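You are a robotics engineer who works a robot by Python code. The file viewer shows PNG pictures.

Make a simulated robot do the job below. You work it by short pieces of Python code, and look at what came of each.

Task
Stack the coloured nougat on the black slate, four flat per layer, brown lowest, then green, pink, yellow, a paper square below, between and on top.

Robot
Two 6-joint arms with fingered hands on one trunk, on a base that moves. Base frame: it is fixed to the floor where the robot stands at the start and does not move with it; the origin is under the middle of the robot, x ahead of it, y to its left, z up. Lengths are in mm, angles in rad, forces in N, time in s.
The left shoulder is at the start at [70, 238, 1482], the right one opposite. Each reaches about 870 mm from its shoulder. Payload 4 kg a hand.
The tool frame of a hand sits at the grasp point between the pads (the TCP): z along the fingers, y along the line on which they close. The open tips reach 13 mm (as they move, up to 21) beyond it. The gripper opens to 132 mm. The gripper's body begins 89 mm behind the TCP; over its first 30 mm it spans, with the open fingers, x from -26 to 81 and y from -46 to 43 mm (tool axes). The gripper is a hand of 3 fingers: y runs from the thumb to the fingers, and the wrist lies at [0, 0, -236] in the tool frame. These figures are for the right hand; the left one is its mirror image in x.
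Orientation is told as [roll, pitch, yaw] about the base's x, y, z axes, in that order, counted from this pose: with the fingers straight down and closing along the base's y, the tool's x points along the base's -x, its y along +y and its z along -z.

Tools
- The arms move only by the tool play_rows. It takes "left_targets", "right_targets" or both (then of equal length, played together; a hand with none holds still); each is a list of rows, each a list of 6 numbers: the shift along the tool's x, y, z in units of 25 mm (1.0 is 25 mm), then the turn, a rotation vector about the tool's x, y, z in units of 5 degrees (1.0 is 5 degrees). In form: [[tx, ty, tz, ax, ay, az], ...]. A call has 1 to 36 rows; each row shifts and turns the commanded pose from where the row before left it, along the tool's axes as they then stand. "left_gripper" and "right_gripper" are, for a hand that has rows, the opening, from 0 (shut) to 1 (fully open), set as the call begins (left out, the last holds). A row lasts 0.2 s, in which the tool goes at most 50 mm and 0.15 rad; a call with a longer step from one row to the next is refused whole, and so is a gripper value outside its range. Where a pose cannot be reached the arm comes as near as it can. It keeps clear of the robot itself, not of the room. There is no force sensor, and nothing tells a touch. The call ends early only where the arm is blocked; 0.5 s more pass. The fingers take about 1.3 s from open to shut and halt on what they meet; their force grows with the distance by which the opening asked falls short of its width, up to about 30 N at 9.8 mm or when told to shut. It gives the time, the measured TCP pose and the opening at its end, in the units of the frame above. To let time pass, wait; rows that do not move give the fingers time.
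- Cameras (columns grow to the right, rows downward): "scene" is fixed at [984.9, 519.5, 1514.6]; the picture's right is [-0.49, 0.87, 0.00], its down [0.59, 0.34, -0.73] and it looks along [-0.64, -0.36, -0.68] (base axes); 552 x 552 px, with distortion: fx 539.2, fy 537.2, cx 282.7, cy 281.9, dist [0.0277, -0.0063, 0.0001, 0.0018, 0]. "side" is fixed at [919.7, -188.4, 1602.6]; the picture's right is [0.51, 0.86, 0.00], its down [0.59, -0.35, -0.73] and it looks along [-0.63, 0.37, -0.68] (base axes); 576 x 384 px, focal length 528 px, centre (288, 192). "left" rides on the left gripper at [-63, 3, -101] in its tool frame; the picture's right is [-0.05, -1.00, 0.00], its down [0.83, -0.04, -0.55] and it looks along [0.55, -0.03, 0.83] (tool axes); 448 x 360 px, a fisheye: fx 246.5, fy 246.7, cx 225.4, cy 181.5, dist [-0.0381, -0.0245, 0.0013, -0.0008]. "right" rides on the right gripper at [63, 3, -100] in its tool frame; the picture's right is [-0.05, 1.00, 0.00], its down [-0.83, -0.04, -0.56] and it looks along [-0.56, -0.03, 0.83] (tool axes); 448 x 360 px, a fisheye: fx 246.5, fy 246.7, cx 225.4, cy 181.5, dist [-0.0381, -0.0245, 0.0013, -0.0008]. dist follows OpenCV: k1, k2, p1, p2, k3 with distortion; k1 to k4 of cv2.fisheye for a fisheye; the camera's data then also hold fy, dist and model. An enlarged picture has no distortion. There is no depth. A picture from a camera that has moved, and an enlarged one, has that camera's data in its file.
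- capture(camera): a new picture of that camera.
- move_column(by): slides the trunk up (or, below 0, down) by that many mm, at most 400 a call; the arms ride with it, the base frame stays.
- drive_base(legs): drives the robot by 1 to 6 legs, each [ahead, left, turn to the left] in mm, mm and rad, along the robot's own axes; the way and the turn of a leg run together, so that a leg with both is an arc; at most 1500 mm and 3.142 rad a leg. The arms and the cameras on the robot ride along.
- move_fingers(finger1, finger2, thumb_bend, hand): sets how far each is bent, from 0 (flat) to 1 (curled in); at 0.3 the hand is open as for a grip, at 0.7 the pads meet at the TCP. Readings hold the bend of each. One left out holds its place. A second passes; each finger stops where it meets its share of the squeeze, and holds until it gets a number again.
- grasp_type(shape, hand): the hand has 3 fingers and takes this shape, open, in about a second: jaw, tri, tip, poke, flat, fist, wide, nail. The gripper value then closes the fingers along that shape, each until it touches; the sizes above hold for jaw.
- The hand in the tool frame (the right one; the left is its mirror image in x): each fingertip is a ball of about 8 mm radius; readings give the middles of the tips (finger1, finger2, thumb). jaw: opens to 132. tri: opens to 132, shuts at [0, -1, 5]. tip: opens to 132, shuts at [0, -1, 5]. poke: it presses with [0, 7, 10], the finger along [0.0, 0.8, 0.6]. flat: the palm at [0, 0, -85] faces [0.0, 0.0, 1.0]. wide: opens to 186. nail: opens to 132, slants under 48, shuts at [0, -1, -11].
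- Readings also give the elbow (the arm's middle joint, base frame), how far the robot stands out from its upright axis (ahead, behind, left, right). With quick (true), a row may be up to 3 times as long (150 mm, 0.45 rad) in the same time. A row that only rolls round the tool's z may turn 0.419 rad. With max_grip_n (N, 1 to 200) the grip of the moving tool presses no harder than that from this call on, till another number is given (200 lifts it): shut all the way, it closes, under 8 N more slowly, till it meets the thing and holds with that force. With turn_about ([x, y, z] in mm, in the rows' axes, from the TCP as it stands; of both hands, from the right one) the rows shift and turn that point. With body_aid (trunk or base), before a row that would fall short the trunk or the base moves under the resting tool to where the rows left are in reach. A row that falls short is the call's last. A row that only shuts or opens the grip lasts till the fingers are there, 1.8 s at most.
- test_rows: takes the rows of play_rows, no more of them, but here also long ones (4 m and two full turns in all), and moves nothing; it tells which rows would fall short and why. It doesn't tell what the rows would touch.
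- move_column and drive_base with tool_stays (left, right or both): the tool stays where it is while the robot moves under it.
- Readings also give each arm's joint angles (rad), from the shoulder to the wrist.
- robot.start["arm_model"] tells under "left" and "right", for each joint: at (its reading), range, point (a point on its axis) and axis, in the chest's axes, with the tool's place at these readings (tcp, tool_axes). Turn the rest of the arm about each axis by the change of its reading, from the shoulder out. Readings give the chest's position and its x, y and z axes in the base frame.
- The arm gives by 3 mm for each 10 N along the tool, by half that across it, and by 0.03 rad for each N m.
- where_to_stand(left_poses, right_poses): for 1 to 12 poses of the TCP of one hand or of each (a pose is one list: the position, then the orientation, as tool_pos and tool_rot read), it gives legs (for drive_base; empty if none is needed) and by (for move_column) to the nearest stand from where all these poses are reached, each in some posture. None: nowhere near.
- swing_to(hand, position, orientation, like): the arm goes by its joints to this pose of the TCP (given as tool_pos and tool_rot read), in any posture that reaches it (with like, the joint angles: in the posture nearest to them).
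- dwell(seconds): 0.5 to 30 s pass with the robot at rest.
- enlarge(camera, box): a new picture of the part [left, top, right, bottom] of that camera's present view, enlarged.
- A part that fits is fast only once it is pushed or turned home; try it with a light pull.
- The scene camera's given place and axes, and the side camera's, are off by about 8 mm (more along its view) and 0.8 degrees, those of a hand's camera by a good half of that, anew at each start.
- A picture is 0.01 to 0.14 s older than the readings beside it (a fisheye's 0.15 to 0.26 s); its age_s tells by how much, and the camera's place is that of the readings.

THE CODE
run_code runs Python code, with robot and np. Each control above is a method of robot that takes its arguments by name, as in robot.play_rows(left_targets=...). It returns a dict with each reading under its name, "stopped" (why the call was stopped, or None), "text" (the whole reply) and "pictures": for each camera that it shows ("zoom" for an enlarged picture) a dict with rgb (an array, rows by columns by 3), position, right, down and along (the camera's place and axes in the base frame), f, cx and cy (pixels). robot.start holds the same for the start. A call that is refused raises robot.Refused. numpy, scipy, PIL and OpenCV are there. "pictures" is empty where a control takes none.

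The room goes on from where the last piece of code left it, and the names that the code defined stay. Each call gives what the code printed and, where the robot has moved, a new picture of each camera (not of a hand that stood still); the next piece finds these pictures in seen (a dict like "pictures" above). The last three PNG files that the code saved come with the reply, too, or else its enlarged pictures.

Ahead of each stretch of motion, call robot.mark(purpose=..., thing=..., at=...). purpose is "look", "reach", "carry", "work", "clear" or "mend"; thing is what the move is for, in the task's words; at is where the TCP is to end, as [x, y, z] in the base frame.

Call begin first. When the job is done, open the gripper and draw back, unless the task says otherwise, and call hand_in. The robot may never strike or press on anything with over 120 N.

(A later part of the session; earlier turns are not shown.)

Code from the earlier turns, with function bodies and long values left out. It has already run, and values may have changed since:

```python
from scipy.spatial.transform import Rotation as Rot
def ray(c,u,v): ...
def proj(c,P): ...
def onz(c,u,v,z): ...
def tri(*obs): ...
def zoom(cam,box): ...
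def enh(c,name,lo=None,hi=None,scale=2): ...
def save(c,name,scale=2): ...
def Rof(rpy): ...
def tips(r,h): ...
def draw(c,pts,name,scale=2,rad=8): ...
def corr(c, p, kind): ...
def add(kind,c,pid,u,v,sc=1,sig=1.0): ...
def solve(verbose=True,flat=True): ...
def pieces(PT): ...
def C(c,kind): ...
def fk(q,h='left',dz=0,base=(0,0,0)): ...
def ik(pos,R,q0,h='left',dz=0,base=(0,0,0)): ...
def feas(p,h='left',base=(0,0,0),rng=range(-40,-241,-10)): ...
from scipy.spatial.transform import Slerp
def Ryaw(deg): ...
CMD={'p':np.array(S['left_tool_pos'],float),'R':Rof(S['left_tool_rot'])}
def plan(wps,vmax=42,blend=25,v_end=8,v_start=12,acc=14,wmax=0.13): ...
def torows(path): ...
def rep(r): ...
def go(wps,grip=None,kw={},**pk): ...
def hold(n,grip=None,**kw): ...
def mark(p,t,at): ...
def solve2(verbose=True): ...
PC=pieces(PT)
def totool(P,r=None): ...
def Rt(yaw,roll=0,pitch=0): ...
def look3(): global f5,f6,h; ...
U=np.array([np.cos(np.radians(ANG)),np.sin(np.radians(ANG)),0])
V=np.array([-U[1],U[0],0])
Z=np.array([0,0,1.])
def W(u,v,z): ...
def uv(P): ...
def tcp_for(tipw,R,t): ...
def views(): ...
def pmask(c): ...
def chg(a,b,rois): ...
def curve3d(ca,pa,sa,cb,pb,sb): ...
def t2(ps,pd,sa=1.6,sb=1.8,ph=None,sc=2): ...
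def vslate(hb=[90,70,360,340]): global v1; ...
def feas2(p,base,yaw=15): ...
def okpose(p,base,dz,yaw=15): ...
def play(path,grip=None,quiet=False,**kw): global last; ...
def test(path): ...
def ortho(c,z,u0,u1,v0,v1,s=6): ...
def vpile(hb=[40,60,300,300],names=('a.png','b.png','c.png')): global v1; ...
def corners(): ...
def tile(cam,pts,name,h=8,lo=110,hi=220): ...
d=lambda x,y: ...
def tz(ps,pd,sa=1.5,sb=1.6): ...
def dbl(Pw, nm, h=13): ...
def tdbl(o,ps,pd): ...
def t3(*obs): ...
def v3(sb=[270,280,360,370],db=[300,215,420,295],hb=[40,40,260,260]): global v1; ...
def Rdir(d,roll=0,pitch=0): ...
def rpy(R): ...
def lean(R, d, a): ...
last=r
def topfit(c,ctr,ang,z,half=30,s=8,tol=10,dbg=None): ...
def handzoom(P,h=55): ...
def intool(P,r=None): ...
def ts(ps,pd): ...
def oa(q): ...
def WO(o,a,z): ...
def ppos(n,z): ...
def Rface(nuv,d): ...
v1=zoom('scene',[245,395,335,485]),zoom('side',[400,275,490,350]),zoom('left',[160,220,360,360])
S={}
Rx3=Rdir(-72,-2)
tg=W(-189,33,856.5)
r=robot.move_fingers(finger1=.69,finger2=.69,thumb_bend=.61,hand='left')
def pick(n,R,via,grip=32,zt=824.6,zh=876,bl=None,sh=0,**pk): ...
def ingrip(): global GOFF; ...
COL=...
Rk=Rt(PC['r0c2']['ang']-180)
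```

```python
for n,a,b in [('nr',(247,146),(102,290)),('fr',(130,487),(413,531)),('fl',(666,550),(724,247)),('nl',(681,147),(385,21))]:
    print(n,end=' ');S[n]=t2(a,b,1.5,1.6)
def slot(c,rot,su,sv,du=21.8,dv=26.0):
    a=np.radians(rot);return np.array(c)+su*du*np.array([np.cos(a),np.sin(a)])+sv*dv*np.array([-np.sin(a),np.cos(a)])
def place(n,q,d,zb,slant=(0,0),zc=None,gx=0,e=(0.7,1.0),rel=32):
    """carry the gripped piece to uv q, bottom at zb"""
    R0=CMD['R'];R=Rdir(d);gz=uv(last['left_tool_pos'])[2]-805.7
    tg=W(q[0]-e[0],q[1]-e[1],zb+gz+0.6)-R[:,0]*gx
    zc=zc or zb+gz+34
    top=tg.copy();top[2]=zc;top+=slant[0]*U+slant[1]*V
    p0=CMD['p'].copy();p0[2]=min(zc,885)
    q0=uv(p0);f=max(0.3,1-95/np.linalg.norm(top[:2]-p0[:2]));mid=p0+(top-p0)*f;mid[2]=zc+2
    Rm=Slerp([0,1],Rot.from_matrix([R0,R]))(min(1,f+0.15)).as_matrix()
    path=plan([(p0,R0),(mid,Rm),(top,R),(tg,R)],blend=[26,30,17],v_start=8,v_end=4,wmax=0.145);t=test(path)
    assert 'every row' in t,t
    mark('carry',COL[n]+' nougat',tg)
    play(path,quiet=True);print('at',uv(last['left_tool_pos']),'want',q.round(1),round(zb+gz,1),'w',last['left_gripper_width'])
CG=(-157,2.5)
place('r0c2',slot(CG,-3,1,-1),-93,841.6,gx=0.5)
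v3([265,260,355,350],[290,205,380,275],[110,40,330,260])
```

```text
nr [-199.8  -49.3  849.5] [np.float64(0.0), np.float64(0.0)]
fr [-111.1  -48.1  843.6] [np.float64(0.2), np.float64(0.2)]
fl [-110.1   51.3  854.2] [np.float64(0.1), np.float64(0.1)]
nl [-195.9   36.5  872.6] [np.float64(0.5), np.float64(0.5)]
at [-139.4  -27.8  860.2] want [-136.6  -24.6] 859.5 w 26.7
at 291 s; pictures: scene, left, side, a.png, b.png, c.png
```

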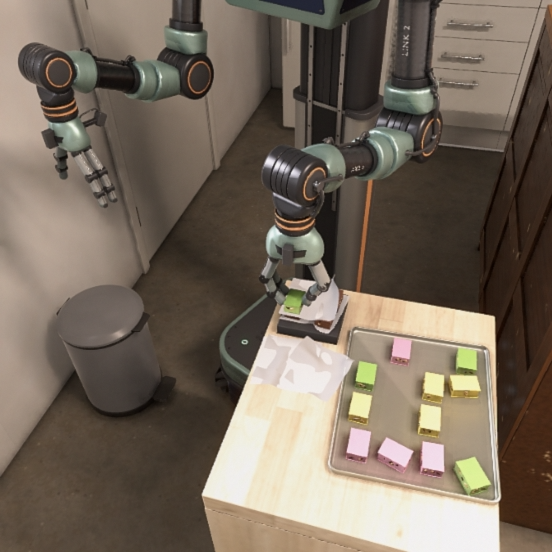

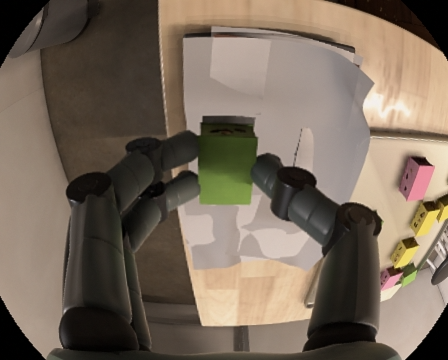

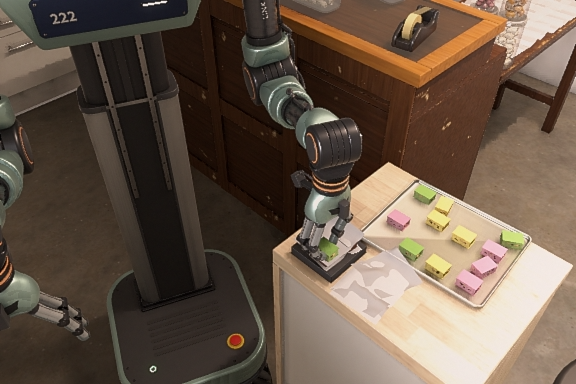

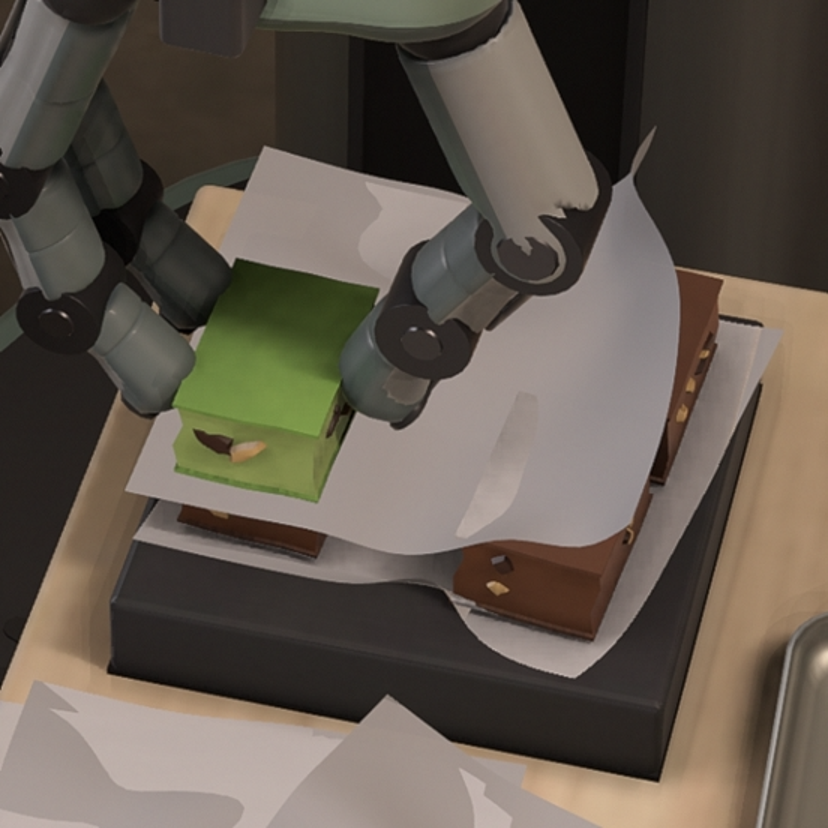

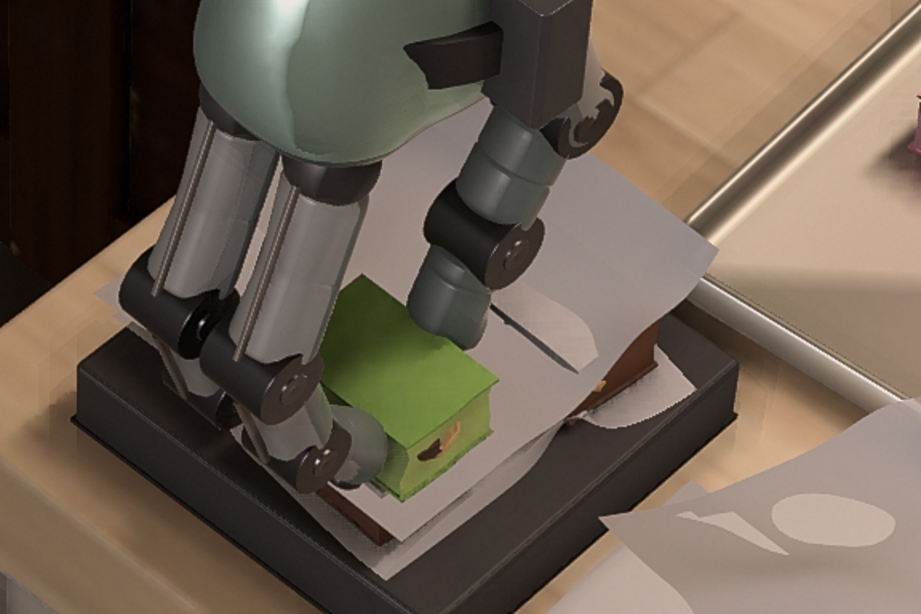

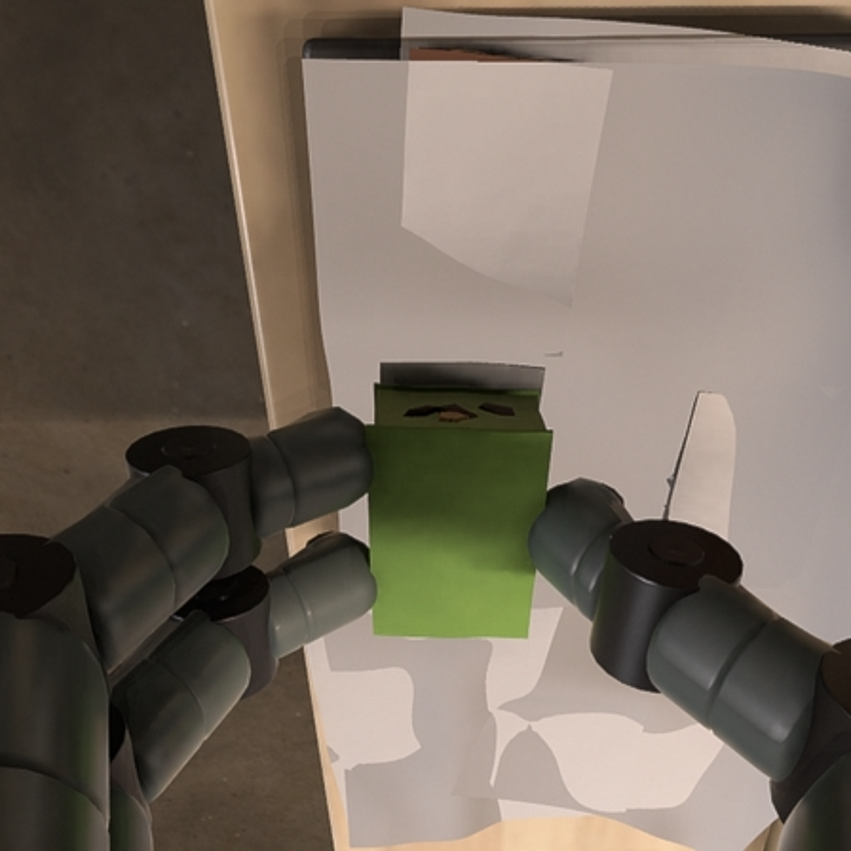

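```python
def release(n,rel=32):
    mark('clear',COL[n]+' nougat',CMD['p']+Z*35);hold(1,grip=rel,quiet=True)
def up(h=36): return (CMD['p']+Z*h,CMD['R'])
release('r0c2')
Rk=Rt(PC['r0c3']['ang']-180)
pick('r0c3',Rk,[up(36)],bl=[18])
robot.dwell(seconds=0.5);ingrip()
v3([265,260,355,350],[290,205,380,275],[140,70,310,240])
```

```text
Traceback (most recent call last):
  File "code206", line 6, in <module>
    pick('r0c3',Rk,[up(36)],bl=[18])
    ~~~~^^^^^^^^^^^^^^^^^^^^^^^^^^^^
  File "code204", line 6, in pick
    assert 'every row' in t,t
           ^^^^^^^^^^^^^^^^
AssertionError: left hand would fall short: row 9, 10 (row 9: the arm can't take that pose from this posture; short by 5.0 mm and 0.0 rad; another posture of the arm reaches the last pose; with body_aid the robot looks for a place from which the rows are in reach)
left fingertips at the last pose, as now bent (base frame): [[362.0, 459.0, 819.0], [385.0, 465.0, 819.0], [361.0, 509.0, 820.0]]
at 293 s; pictures: scene, left, side
```

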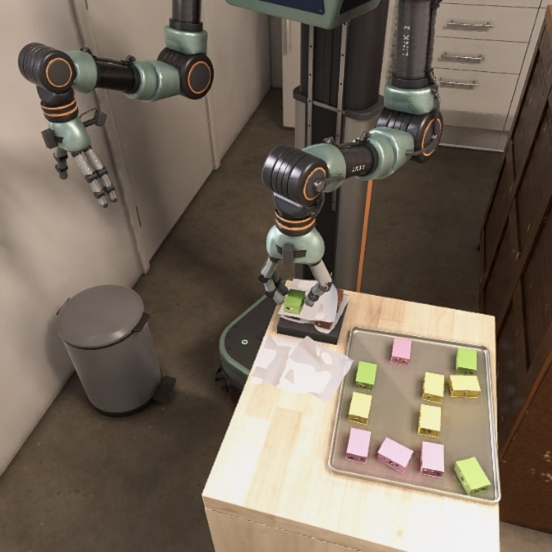

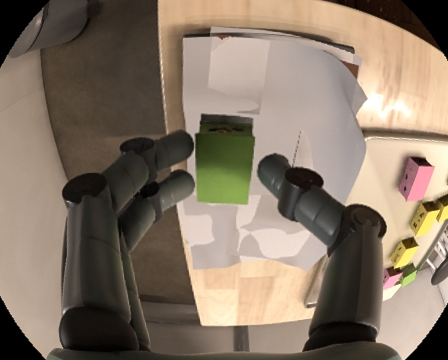

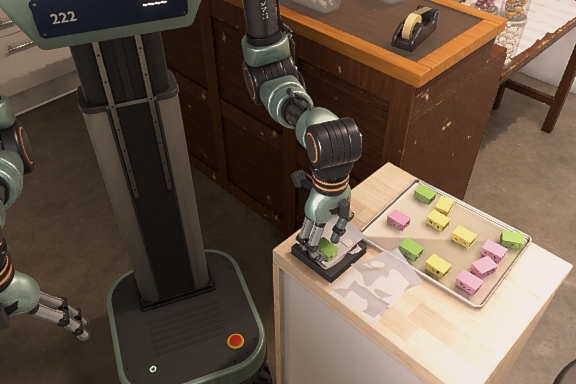

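```python
Rk=Rt(PC['r3c3']['ang']-180)
pick('r3c3',Rk,[up(36)],bl=[18],sh=2,grip=31)
robot.dwell(seconds=0.5);ingrip()
v3([265,260,355,350],[290,205,380,275],[110,70,330,290])
```

```text
w 26.1 [ 91.9 274.1 822.7] aim [ 89.8 273.2 824.6]
in tool [-3.9 -0.2 -0.3] dang 1.9 (np.float64(39.125), np.float64(26.625))
at 298 s; pictures: scene, left, side, a.png, b.png, c.png
```

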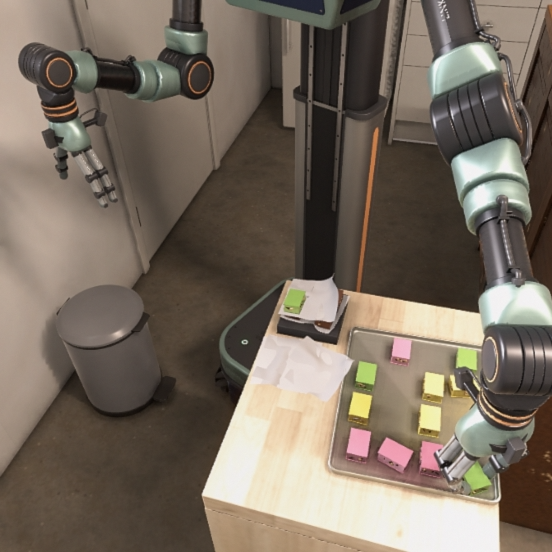

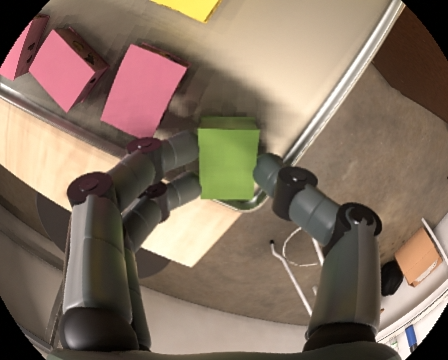

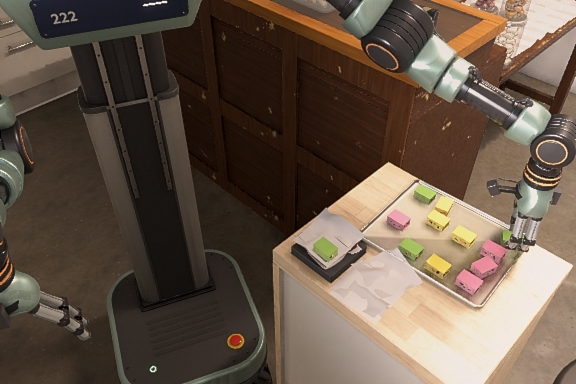

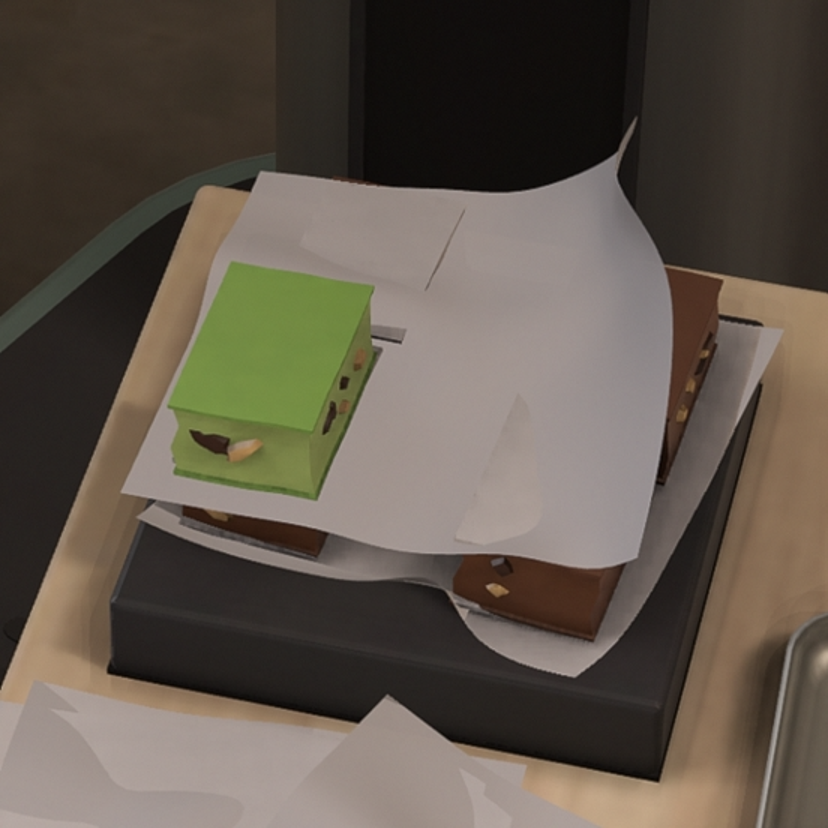

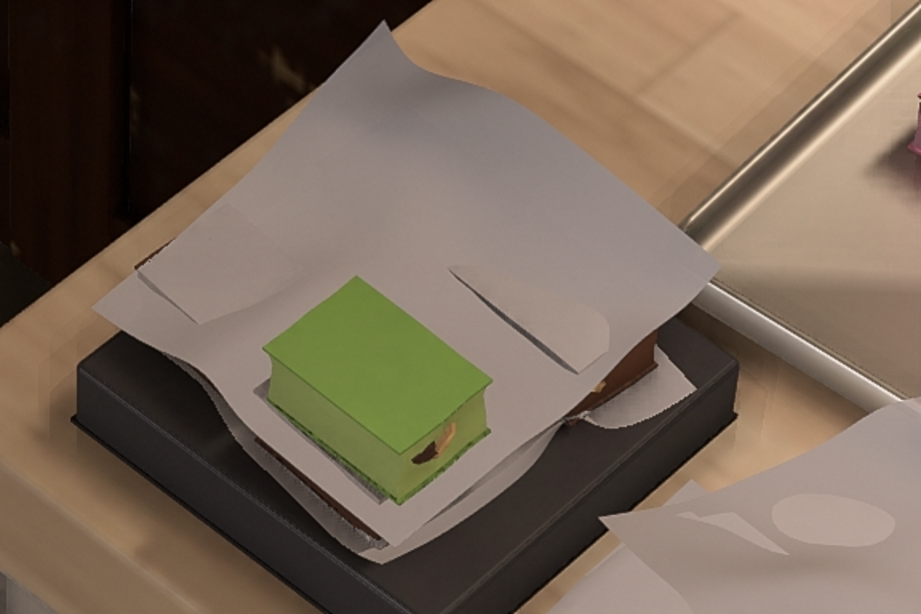

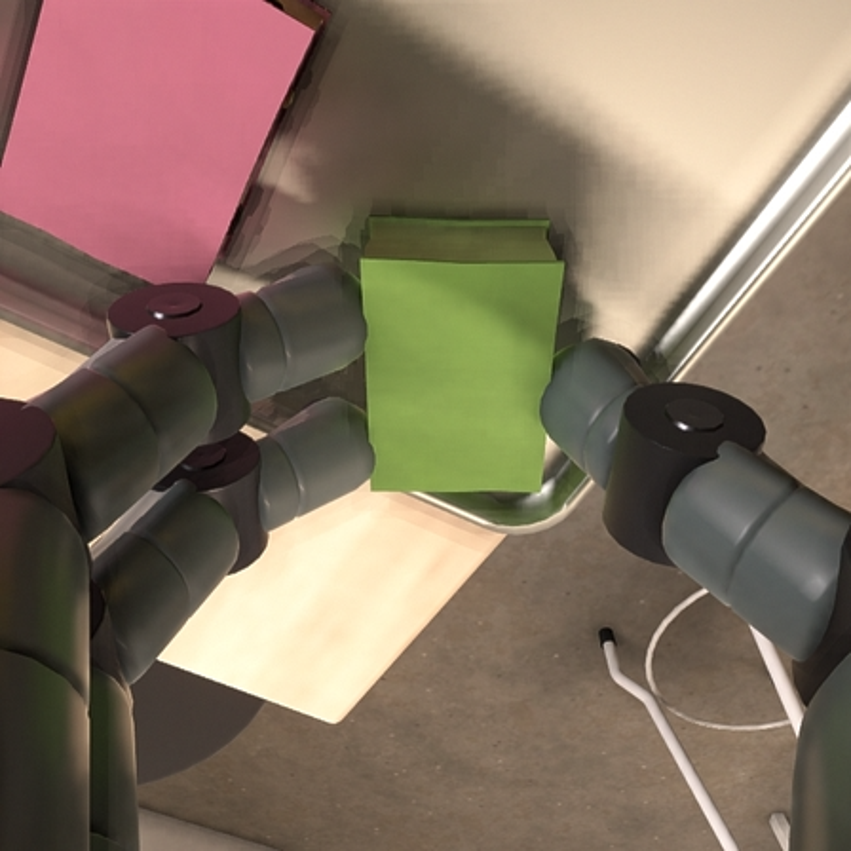

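```python
ch=C(v1[2],'left')
def sz(c,pts,z,s=1.9):
    P=[onz(c,p[0]/s,p[1]/s,z) for p in pts];return [round(np.linalg.norm(P[i]-P[(i+1)%4]),1) for i in range(4)],intool(np.mean(P,0))
for z in (819,821,823): print(z,sz(ch,[(360,258),(564,262),(541,491),(371,490)],z))
G1=[t2(a,b,1.5,1.6) for a,b in [((168,407),(400,453)),((314,431),(494,381)),((374,287),(357,276)),((231,261),(262,349))]]
print(np.mean(G1,0))
for n,a,b in [('nr',(259,171),(93,308)),('fr',(121,492),(390,545)),('fl',(638,557),(720,268)),('nl',(637,116),(385,21))]:
    print(n,end=' ');S[n]=t2(a,b,1.5,1.6)
```

```text
819 ([np.float64(28.3), np.float64(40.4), np.float64(28.4), np.float64(40.6)], array([-2. , -0.3,  3.7]))
821 ([np.float64(27.7), np.float64(39.6), np.float64(27.8), np.float64(39.8)], array([-3.2, -0.2,  1.7]))
823 ([np.float64(27.2), np.float64(38.8), np.float64(27.3), np.float64(39.1)], array([-4.4, -0.1, -0.3]))
[-120.   -43.1  856.9] [np.float64(0.2), np.float64(0.2)]
[-118.6  -15.5  858.6] [np.float64(0.3), np.float64(0.3)]
[-158.4  -13.8  858.4] [np.float64(0.0), np.float64(0.0)]
[-160.   -42.   856.7] [np.float64(0.2), np.float64(0.2)]
[-139.2  -28.6  857.7]
nr [-203.7  -48.   839.5] [np.float64(0.0), np.float64(0.0)]
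fr [-114.6  -50.9  838.2] [np.float64(0.4), np.float64(0.4)]
fl [-107.5   46.7  853.5] [np.float64(0.3), np.float64(0.3)]
nl [-189.8   28.5  883.4] [np.float64(0.1), np.float64(0.1)]
at 298 s; pictures: none, as the robot has not moved
```

```python
def place(n,q,d,zb,gz,gx=0,slant=(0,0),zc=None,mid=None,z0=None,bl=(26,30,15)):
    R0=CMD['R'];R=Rdir(d)
    tg=W(q[0],q[1],zb+gz)-R[:,0]*gx
    zc=zc or zb+gz+34
    top=tg.copy();top[2]=zc;top+=slant[0]*U+slant[1]*V
    p0=CMD['p'].copy();p0[2]=z0 or min(zc,880)
    f=max(0.3,1-95/np.linalg.norm(top[:2]-p0[:2]))
    if mid is None: mid=p0+(top-p0)*f;mid[2]=zc+2
    Rm=Slerp([0,1],Rot.from_matrix([R0,R]))(min(1,f+0.15)).as_matrix()
    path=plan([(p0,R0),(mid,Rm),(top,R),(tg,R)],blend=list(bl),v_start=8,v_end=4,wmax=0.145);t=test(path)
    assert 'every row' in t,t
    mark('carry',COL[n]+' nougat',tg)
    play(path,quiet=True);print('piece at',uv(np.array(last['left_tool_pos'])+R[:,0]*gx-Z*gz),'want',np.round(q,1),zb,'w',last['left_gripper_width'])
place('r3c3',(-182.6,-23.5),-92,841.2,19.0,gx=-3.2,slant=(-2,0),zc=894)
v3([265,260,355,350],[290,205,380,275],[110,40,330,260])
```

```text
piece at [-183.   -22.3  840.8] want [-182.6  -23.5] 841.2 w 24.3
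at 302 s; pictures: scene, left, side, a.png, b.png, c.png
```

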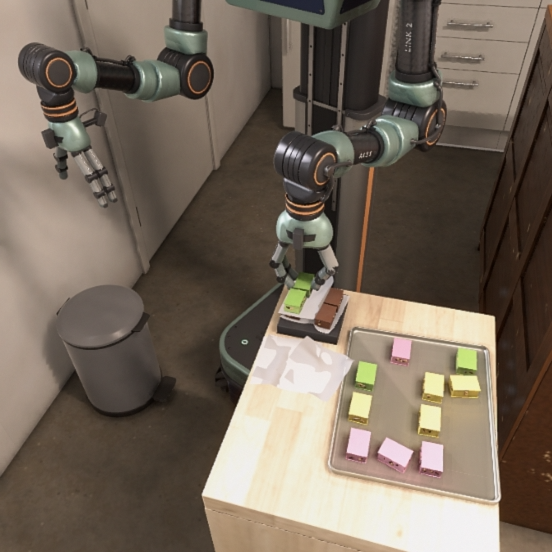

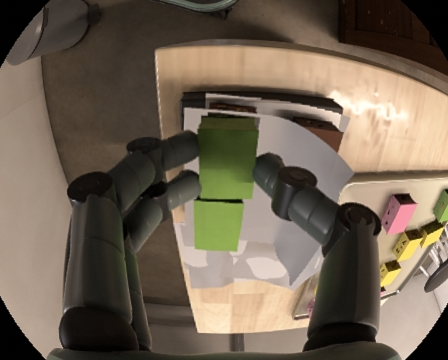

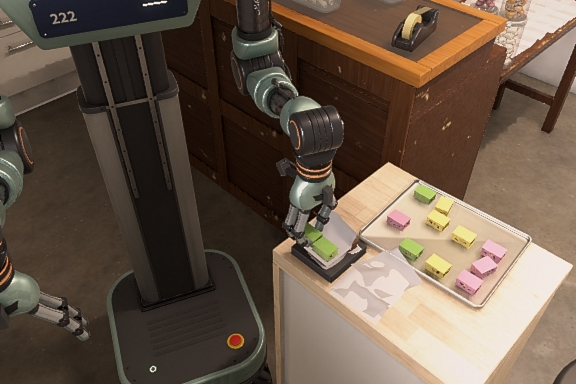

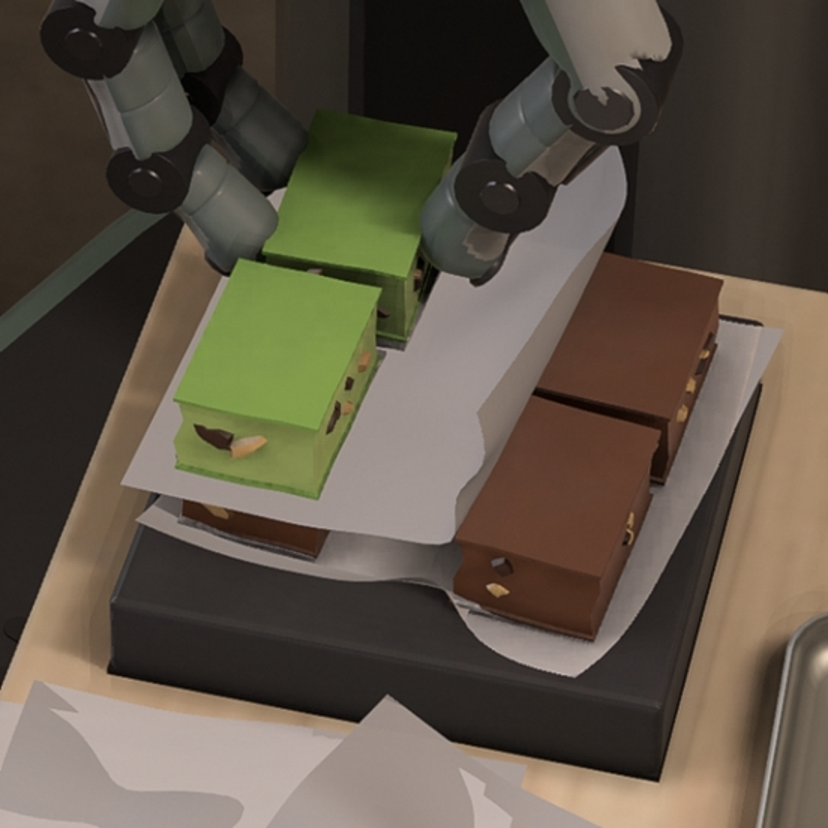

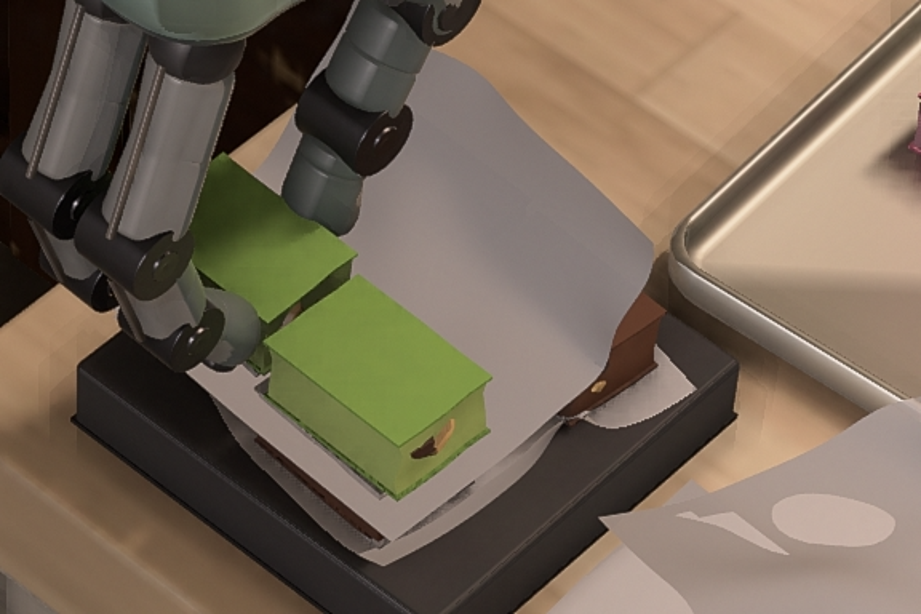

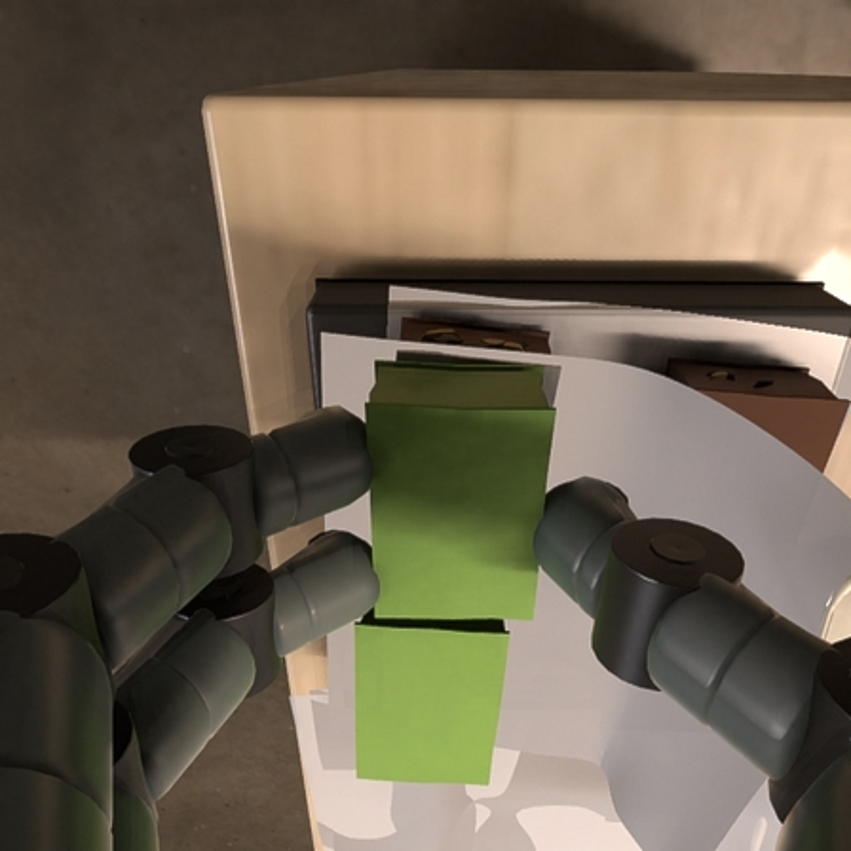

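```python
release('r3c3')
ch0=last['chest position'][2];p0=np.array(last['left_tool_pos'])
r=robot.move_column(by=45);rep(r);last=r
print(r['chest position'][2]-ch0,np.array(r['left_tool_pos'])-p0)
CMD['p']=CMD['p']+Z*45
v3([265,255,355,345],[290,200,380,270],[150,40,370,260])
```

```text
t 304.3 stop None pos [369.3, 193.3, 905.8] err [ 0.3  1.7 45.6] roterr [-0.001, -0.001, -0.005] w 31.7 tips [[-12.0, 24.0, 4.7], [11.6, 23.8, 5.1], [0.7, -25.2, 3.9]] bend [0.6, 0.6, 0.61] chest 1397.0
39.90000000000009 [ 1.   0.8 45.9]
at 305 s; pictures: scene, right, left, side, a.png, b.png, c.png
```

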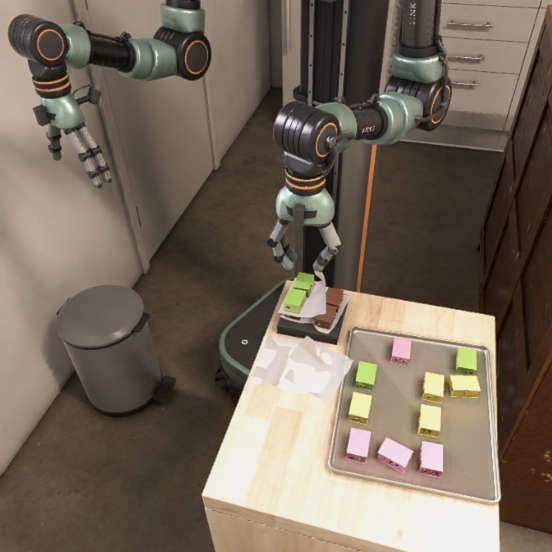

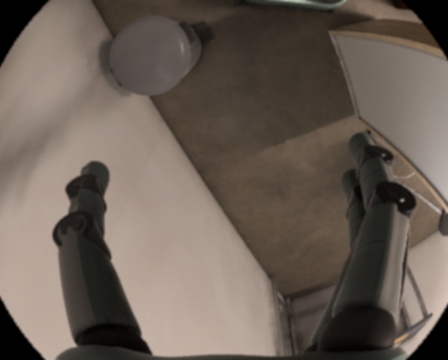

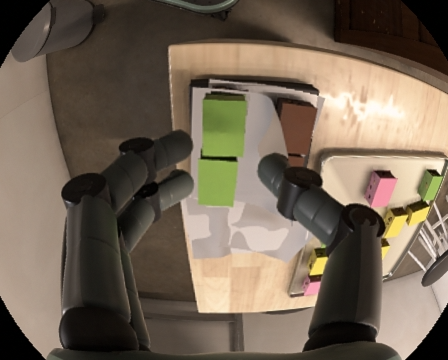

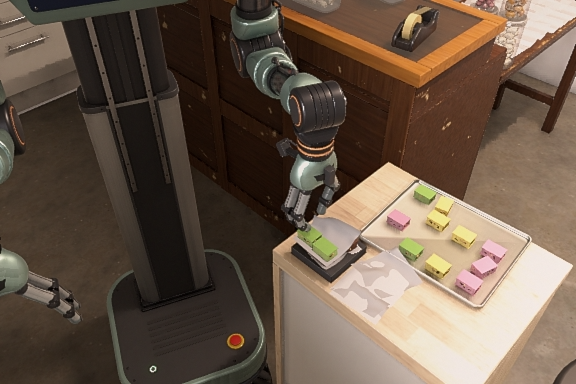

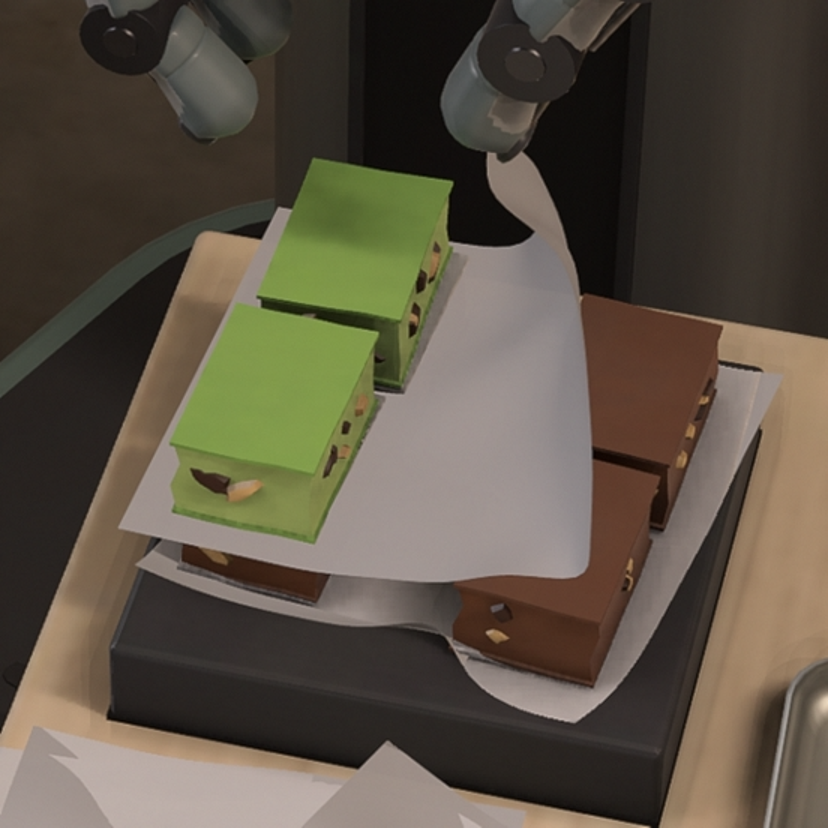

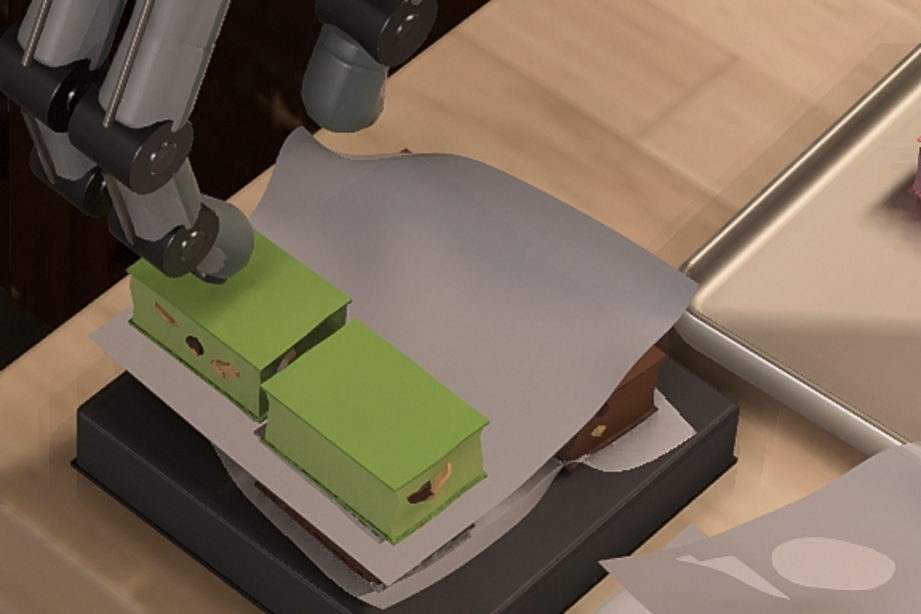

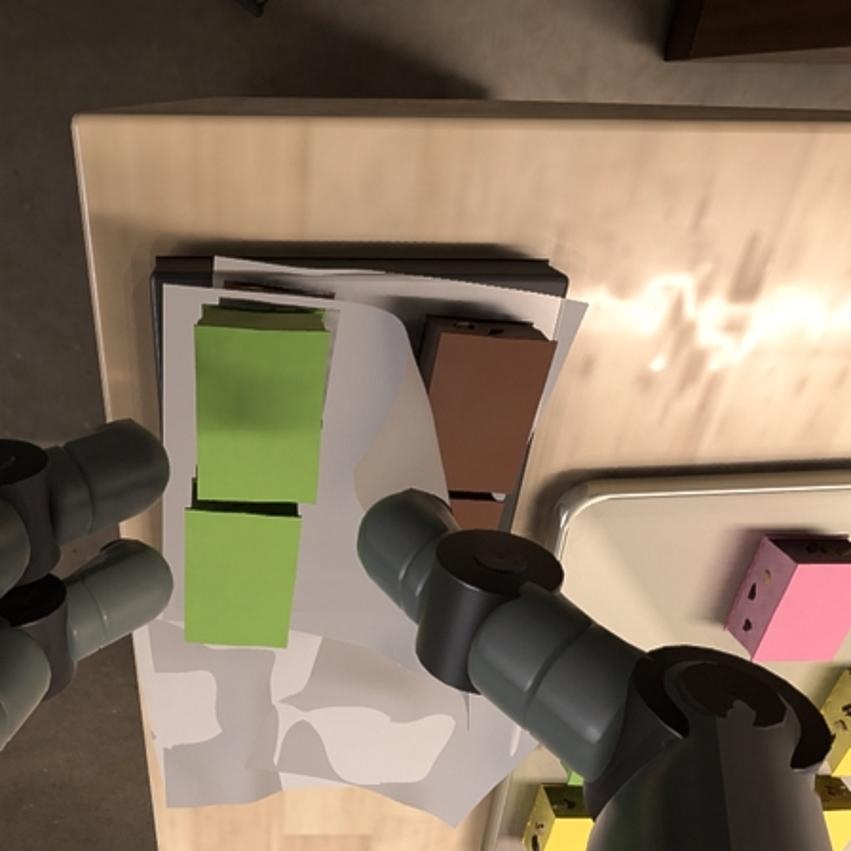

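```python
t2((495,155),(300,128),1.5,1.6,None,1.9);t2((588,572),(700,284),1.5,1.6,(468,730),1.9);t2((578,290),(455,157),1.5,1.6)
G2=[t2(a,b,1.5,1.6) for a,b in [((257,296),(259,371)),((404,320),(353,301)),((313,158),(127,270))]]
G1=[t2(a,b,1.5,1.6) for a,b in [((170,443),(393,490)),((314,473),(490,421)),((378,333),(358,320)),((235,304),(261,386))]]
Rk=Rt(PC['r0c3']['ang']-180)
pick('r0c3',Rk,[(W(-175,-10,916),CMD['R']),(W(-135,90,905),Rk)],bl=[10,40],zh=872)
robot.dwell(seconds=0.5);ingrip()
v3([265,255,355,345],[290,200,380,270],[140,70,310,240])
```

```text
[-190.2    2.1  880.6] [np.float64(1.4), np.float64(1.4)]
[-102.6   35.8  869.3] [np.float64(4.2), np.float64(4.1), np.float64(3.3)]
[-164.2   23.7  874.7] [np.float64(1.4), np.float64(1.4)]
[-164.5  -38.   856.7] [np.float64(0.0), np.float64(0.0)]
[-163.5   -9.5  857.6] [np.float64(0.4), np.float64(0.4)]
[-204.2  -37.2  857.2] [np.float64(0.1), np.float64(0.1)]
[-121.9  -43.2  857.7] [np.float64(0.1), np.float64(0.1)]
[-119.5  -15.6  859. ] [np.float64(0.1), np.float64(0.1)]
[-158.7  -13.3  858. ] [np.float64(0.2), np.float64(0.2)]
[-160.8  -41.3  857.3] [np.float64(0.1), np.float64(0.1)]
w 27.1 [-104.2  263.2  824. ] aim [-107.5  260.4  824.6]
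in tool [-3.4  1.3  1. ] dang 0.1 (np.float64(39.0), np.float64(26.75))
at 311 s; pictures: scene, left, side, a.png, b.png, c.png
```

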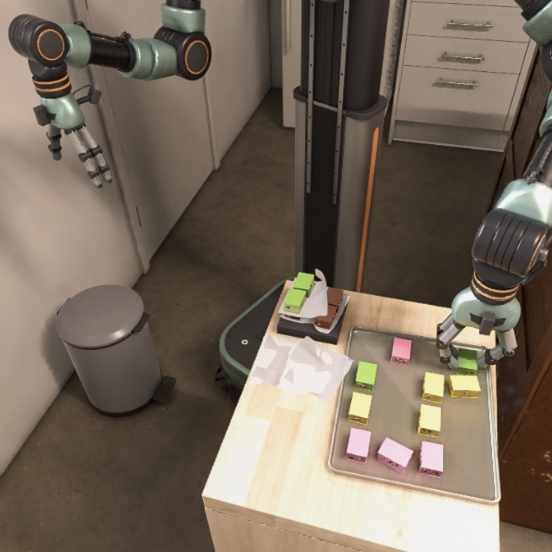

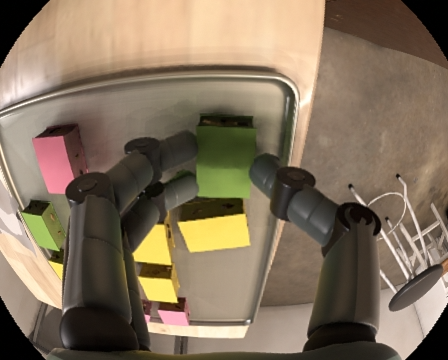

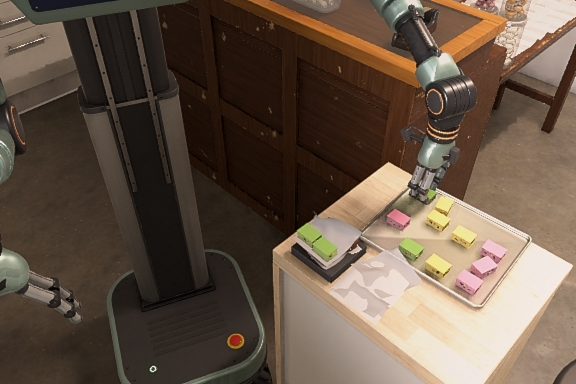

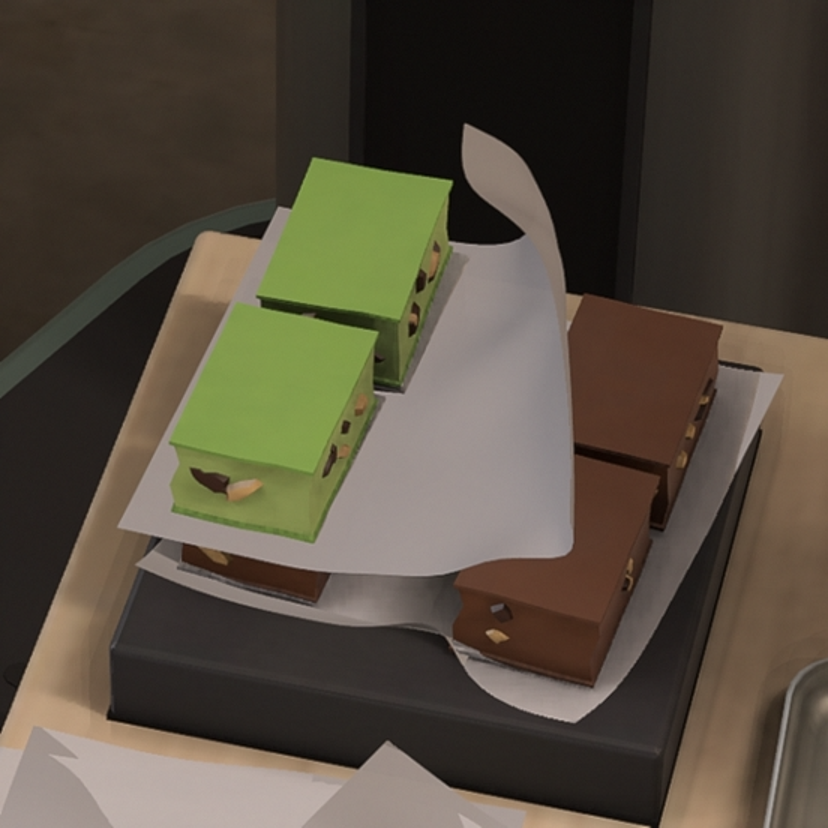

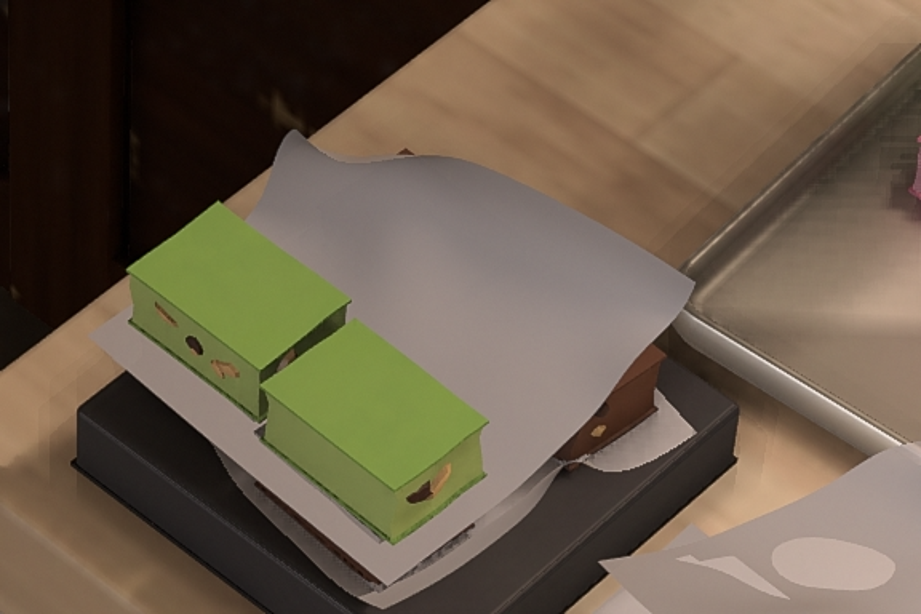

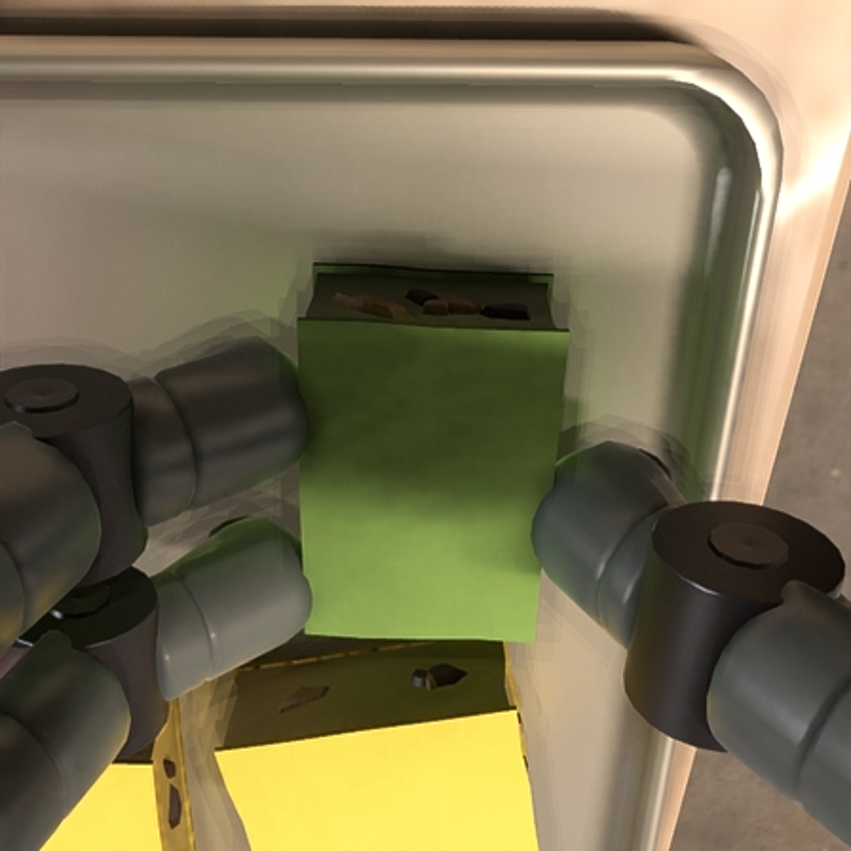

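```python
ch=C(v1[2],'left')
for z in (821,822,823): print(z,sz(ch,[(298,317),(569,330),(534,642),(306,633)],z))
def carry(n,wps,d,gz,gx,bl,z0=880,**pk):
    """wps: (u,v,bottom z) of the piece"""
    R=Rdir(d);p0=CMD['p'].copy();p0[2]=z0
    wp=[(p0,CMD['R'])]+[(W(q[0],q[1],q[2]+gz)-R[:,0]*gx,R) for q in wps]
    path=plan(wp,blend=bl,v_start=8,v_end=4,wmax=0.145,**pk);t=test(path)
    assert 'every row' in t,t
    mark('carry',COL[n]+' nougat',wp[-1][0])
    play(path,quiet=True);print('piece at',uv(np.array(last['left_tool_pos'])+R[:,0]*gx-Z*gz),'want',wps[-1],'w',last['left_gripper_width'])
carry('r0c3',[(-118,70,884),(-134,3,884),(-136,6,866),(-136,19,854),(-136,25,848),(-136,25,845)],-93,19.3,-2.8,[26,30,12,6,5,2])
robot.dwell(seconds=0.5)
v3([265,255,355,345],[290,200,380,270],[110,40,330,260])
```

```text
821 ([np.float64(27.5), np.float64(40.0), np.float64(27.8), np.float64(39.9)], array([-2.4,  1.1,  3. ]))
822 ([np.float64(27.2), np.float64(39.6), np.float64(27.5), np.float64(39.5)], array([-3. ,  1.2,  2. ]))
823 ([np.float64(26.9), np.float64(39.2), np.float64(27.3), np.float64(39.1)], array([-3.5,  1.2,  1. ]))
piece at [-136.5   26.5  845.3] want (-136, 25, 845) w 26.7
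at 314 s; pictures: scene, left, side, a.png, b.png, c.png
```

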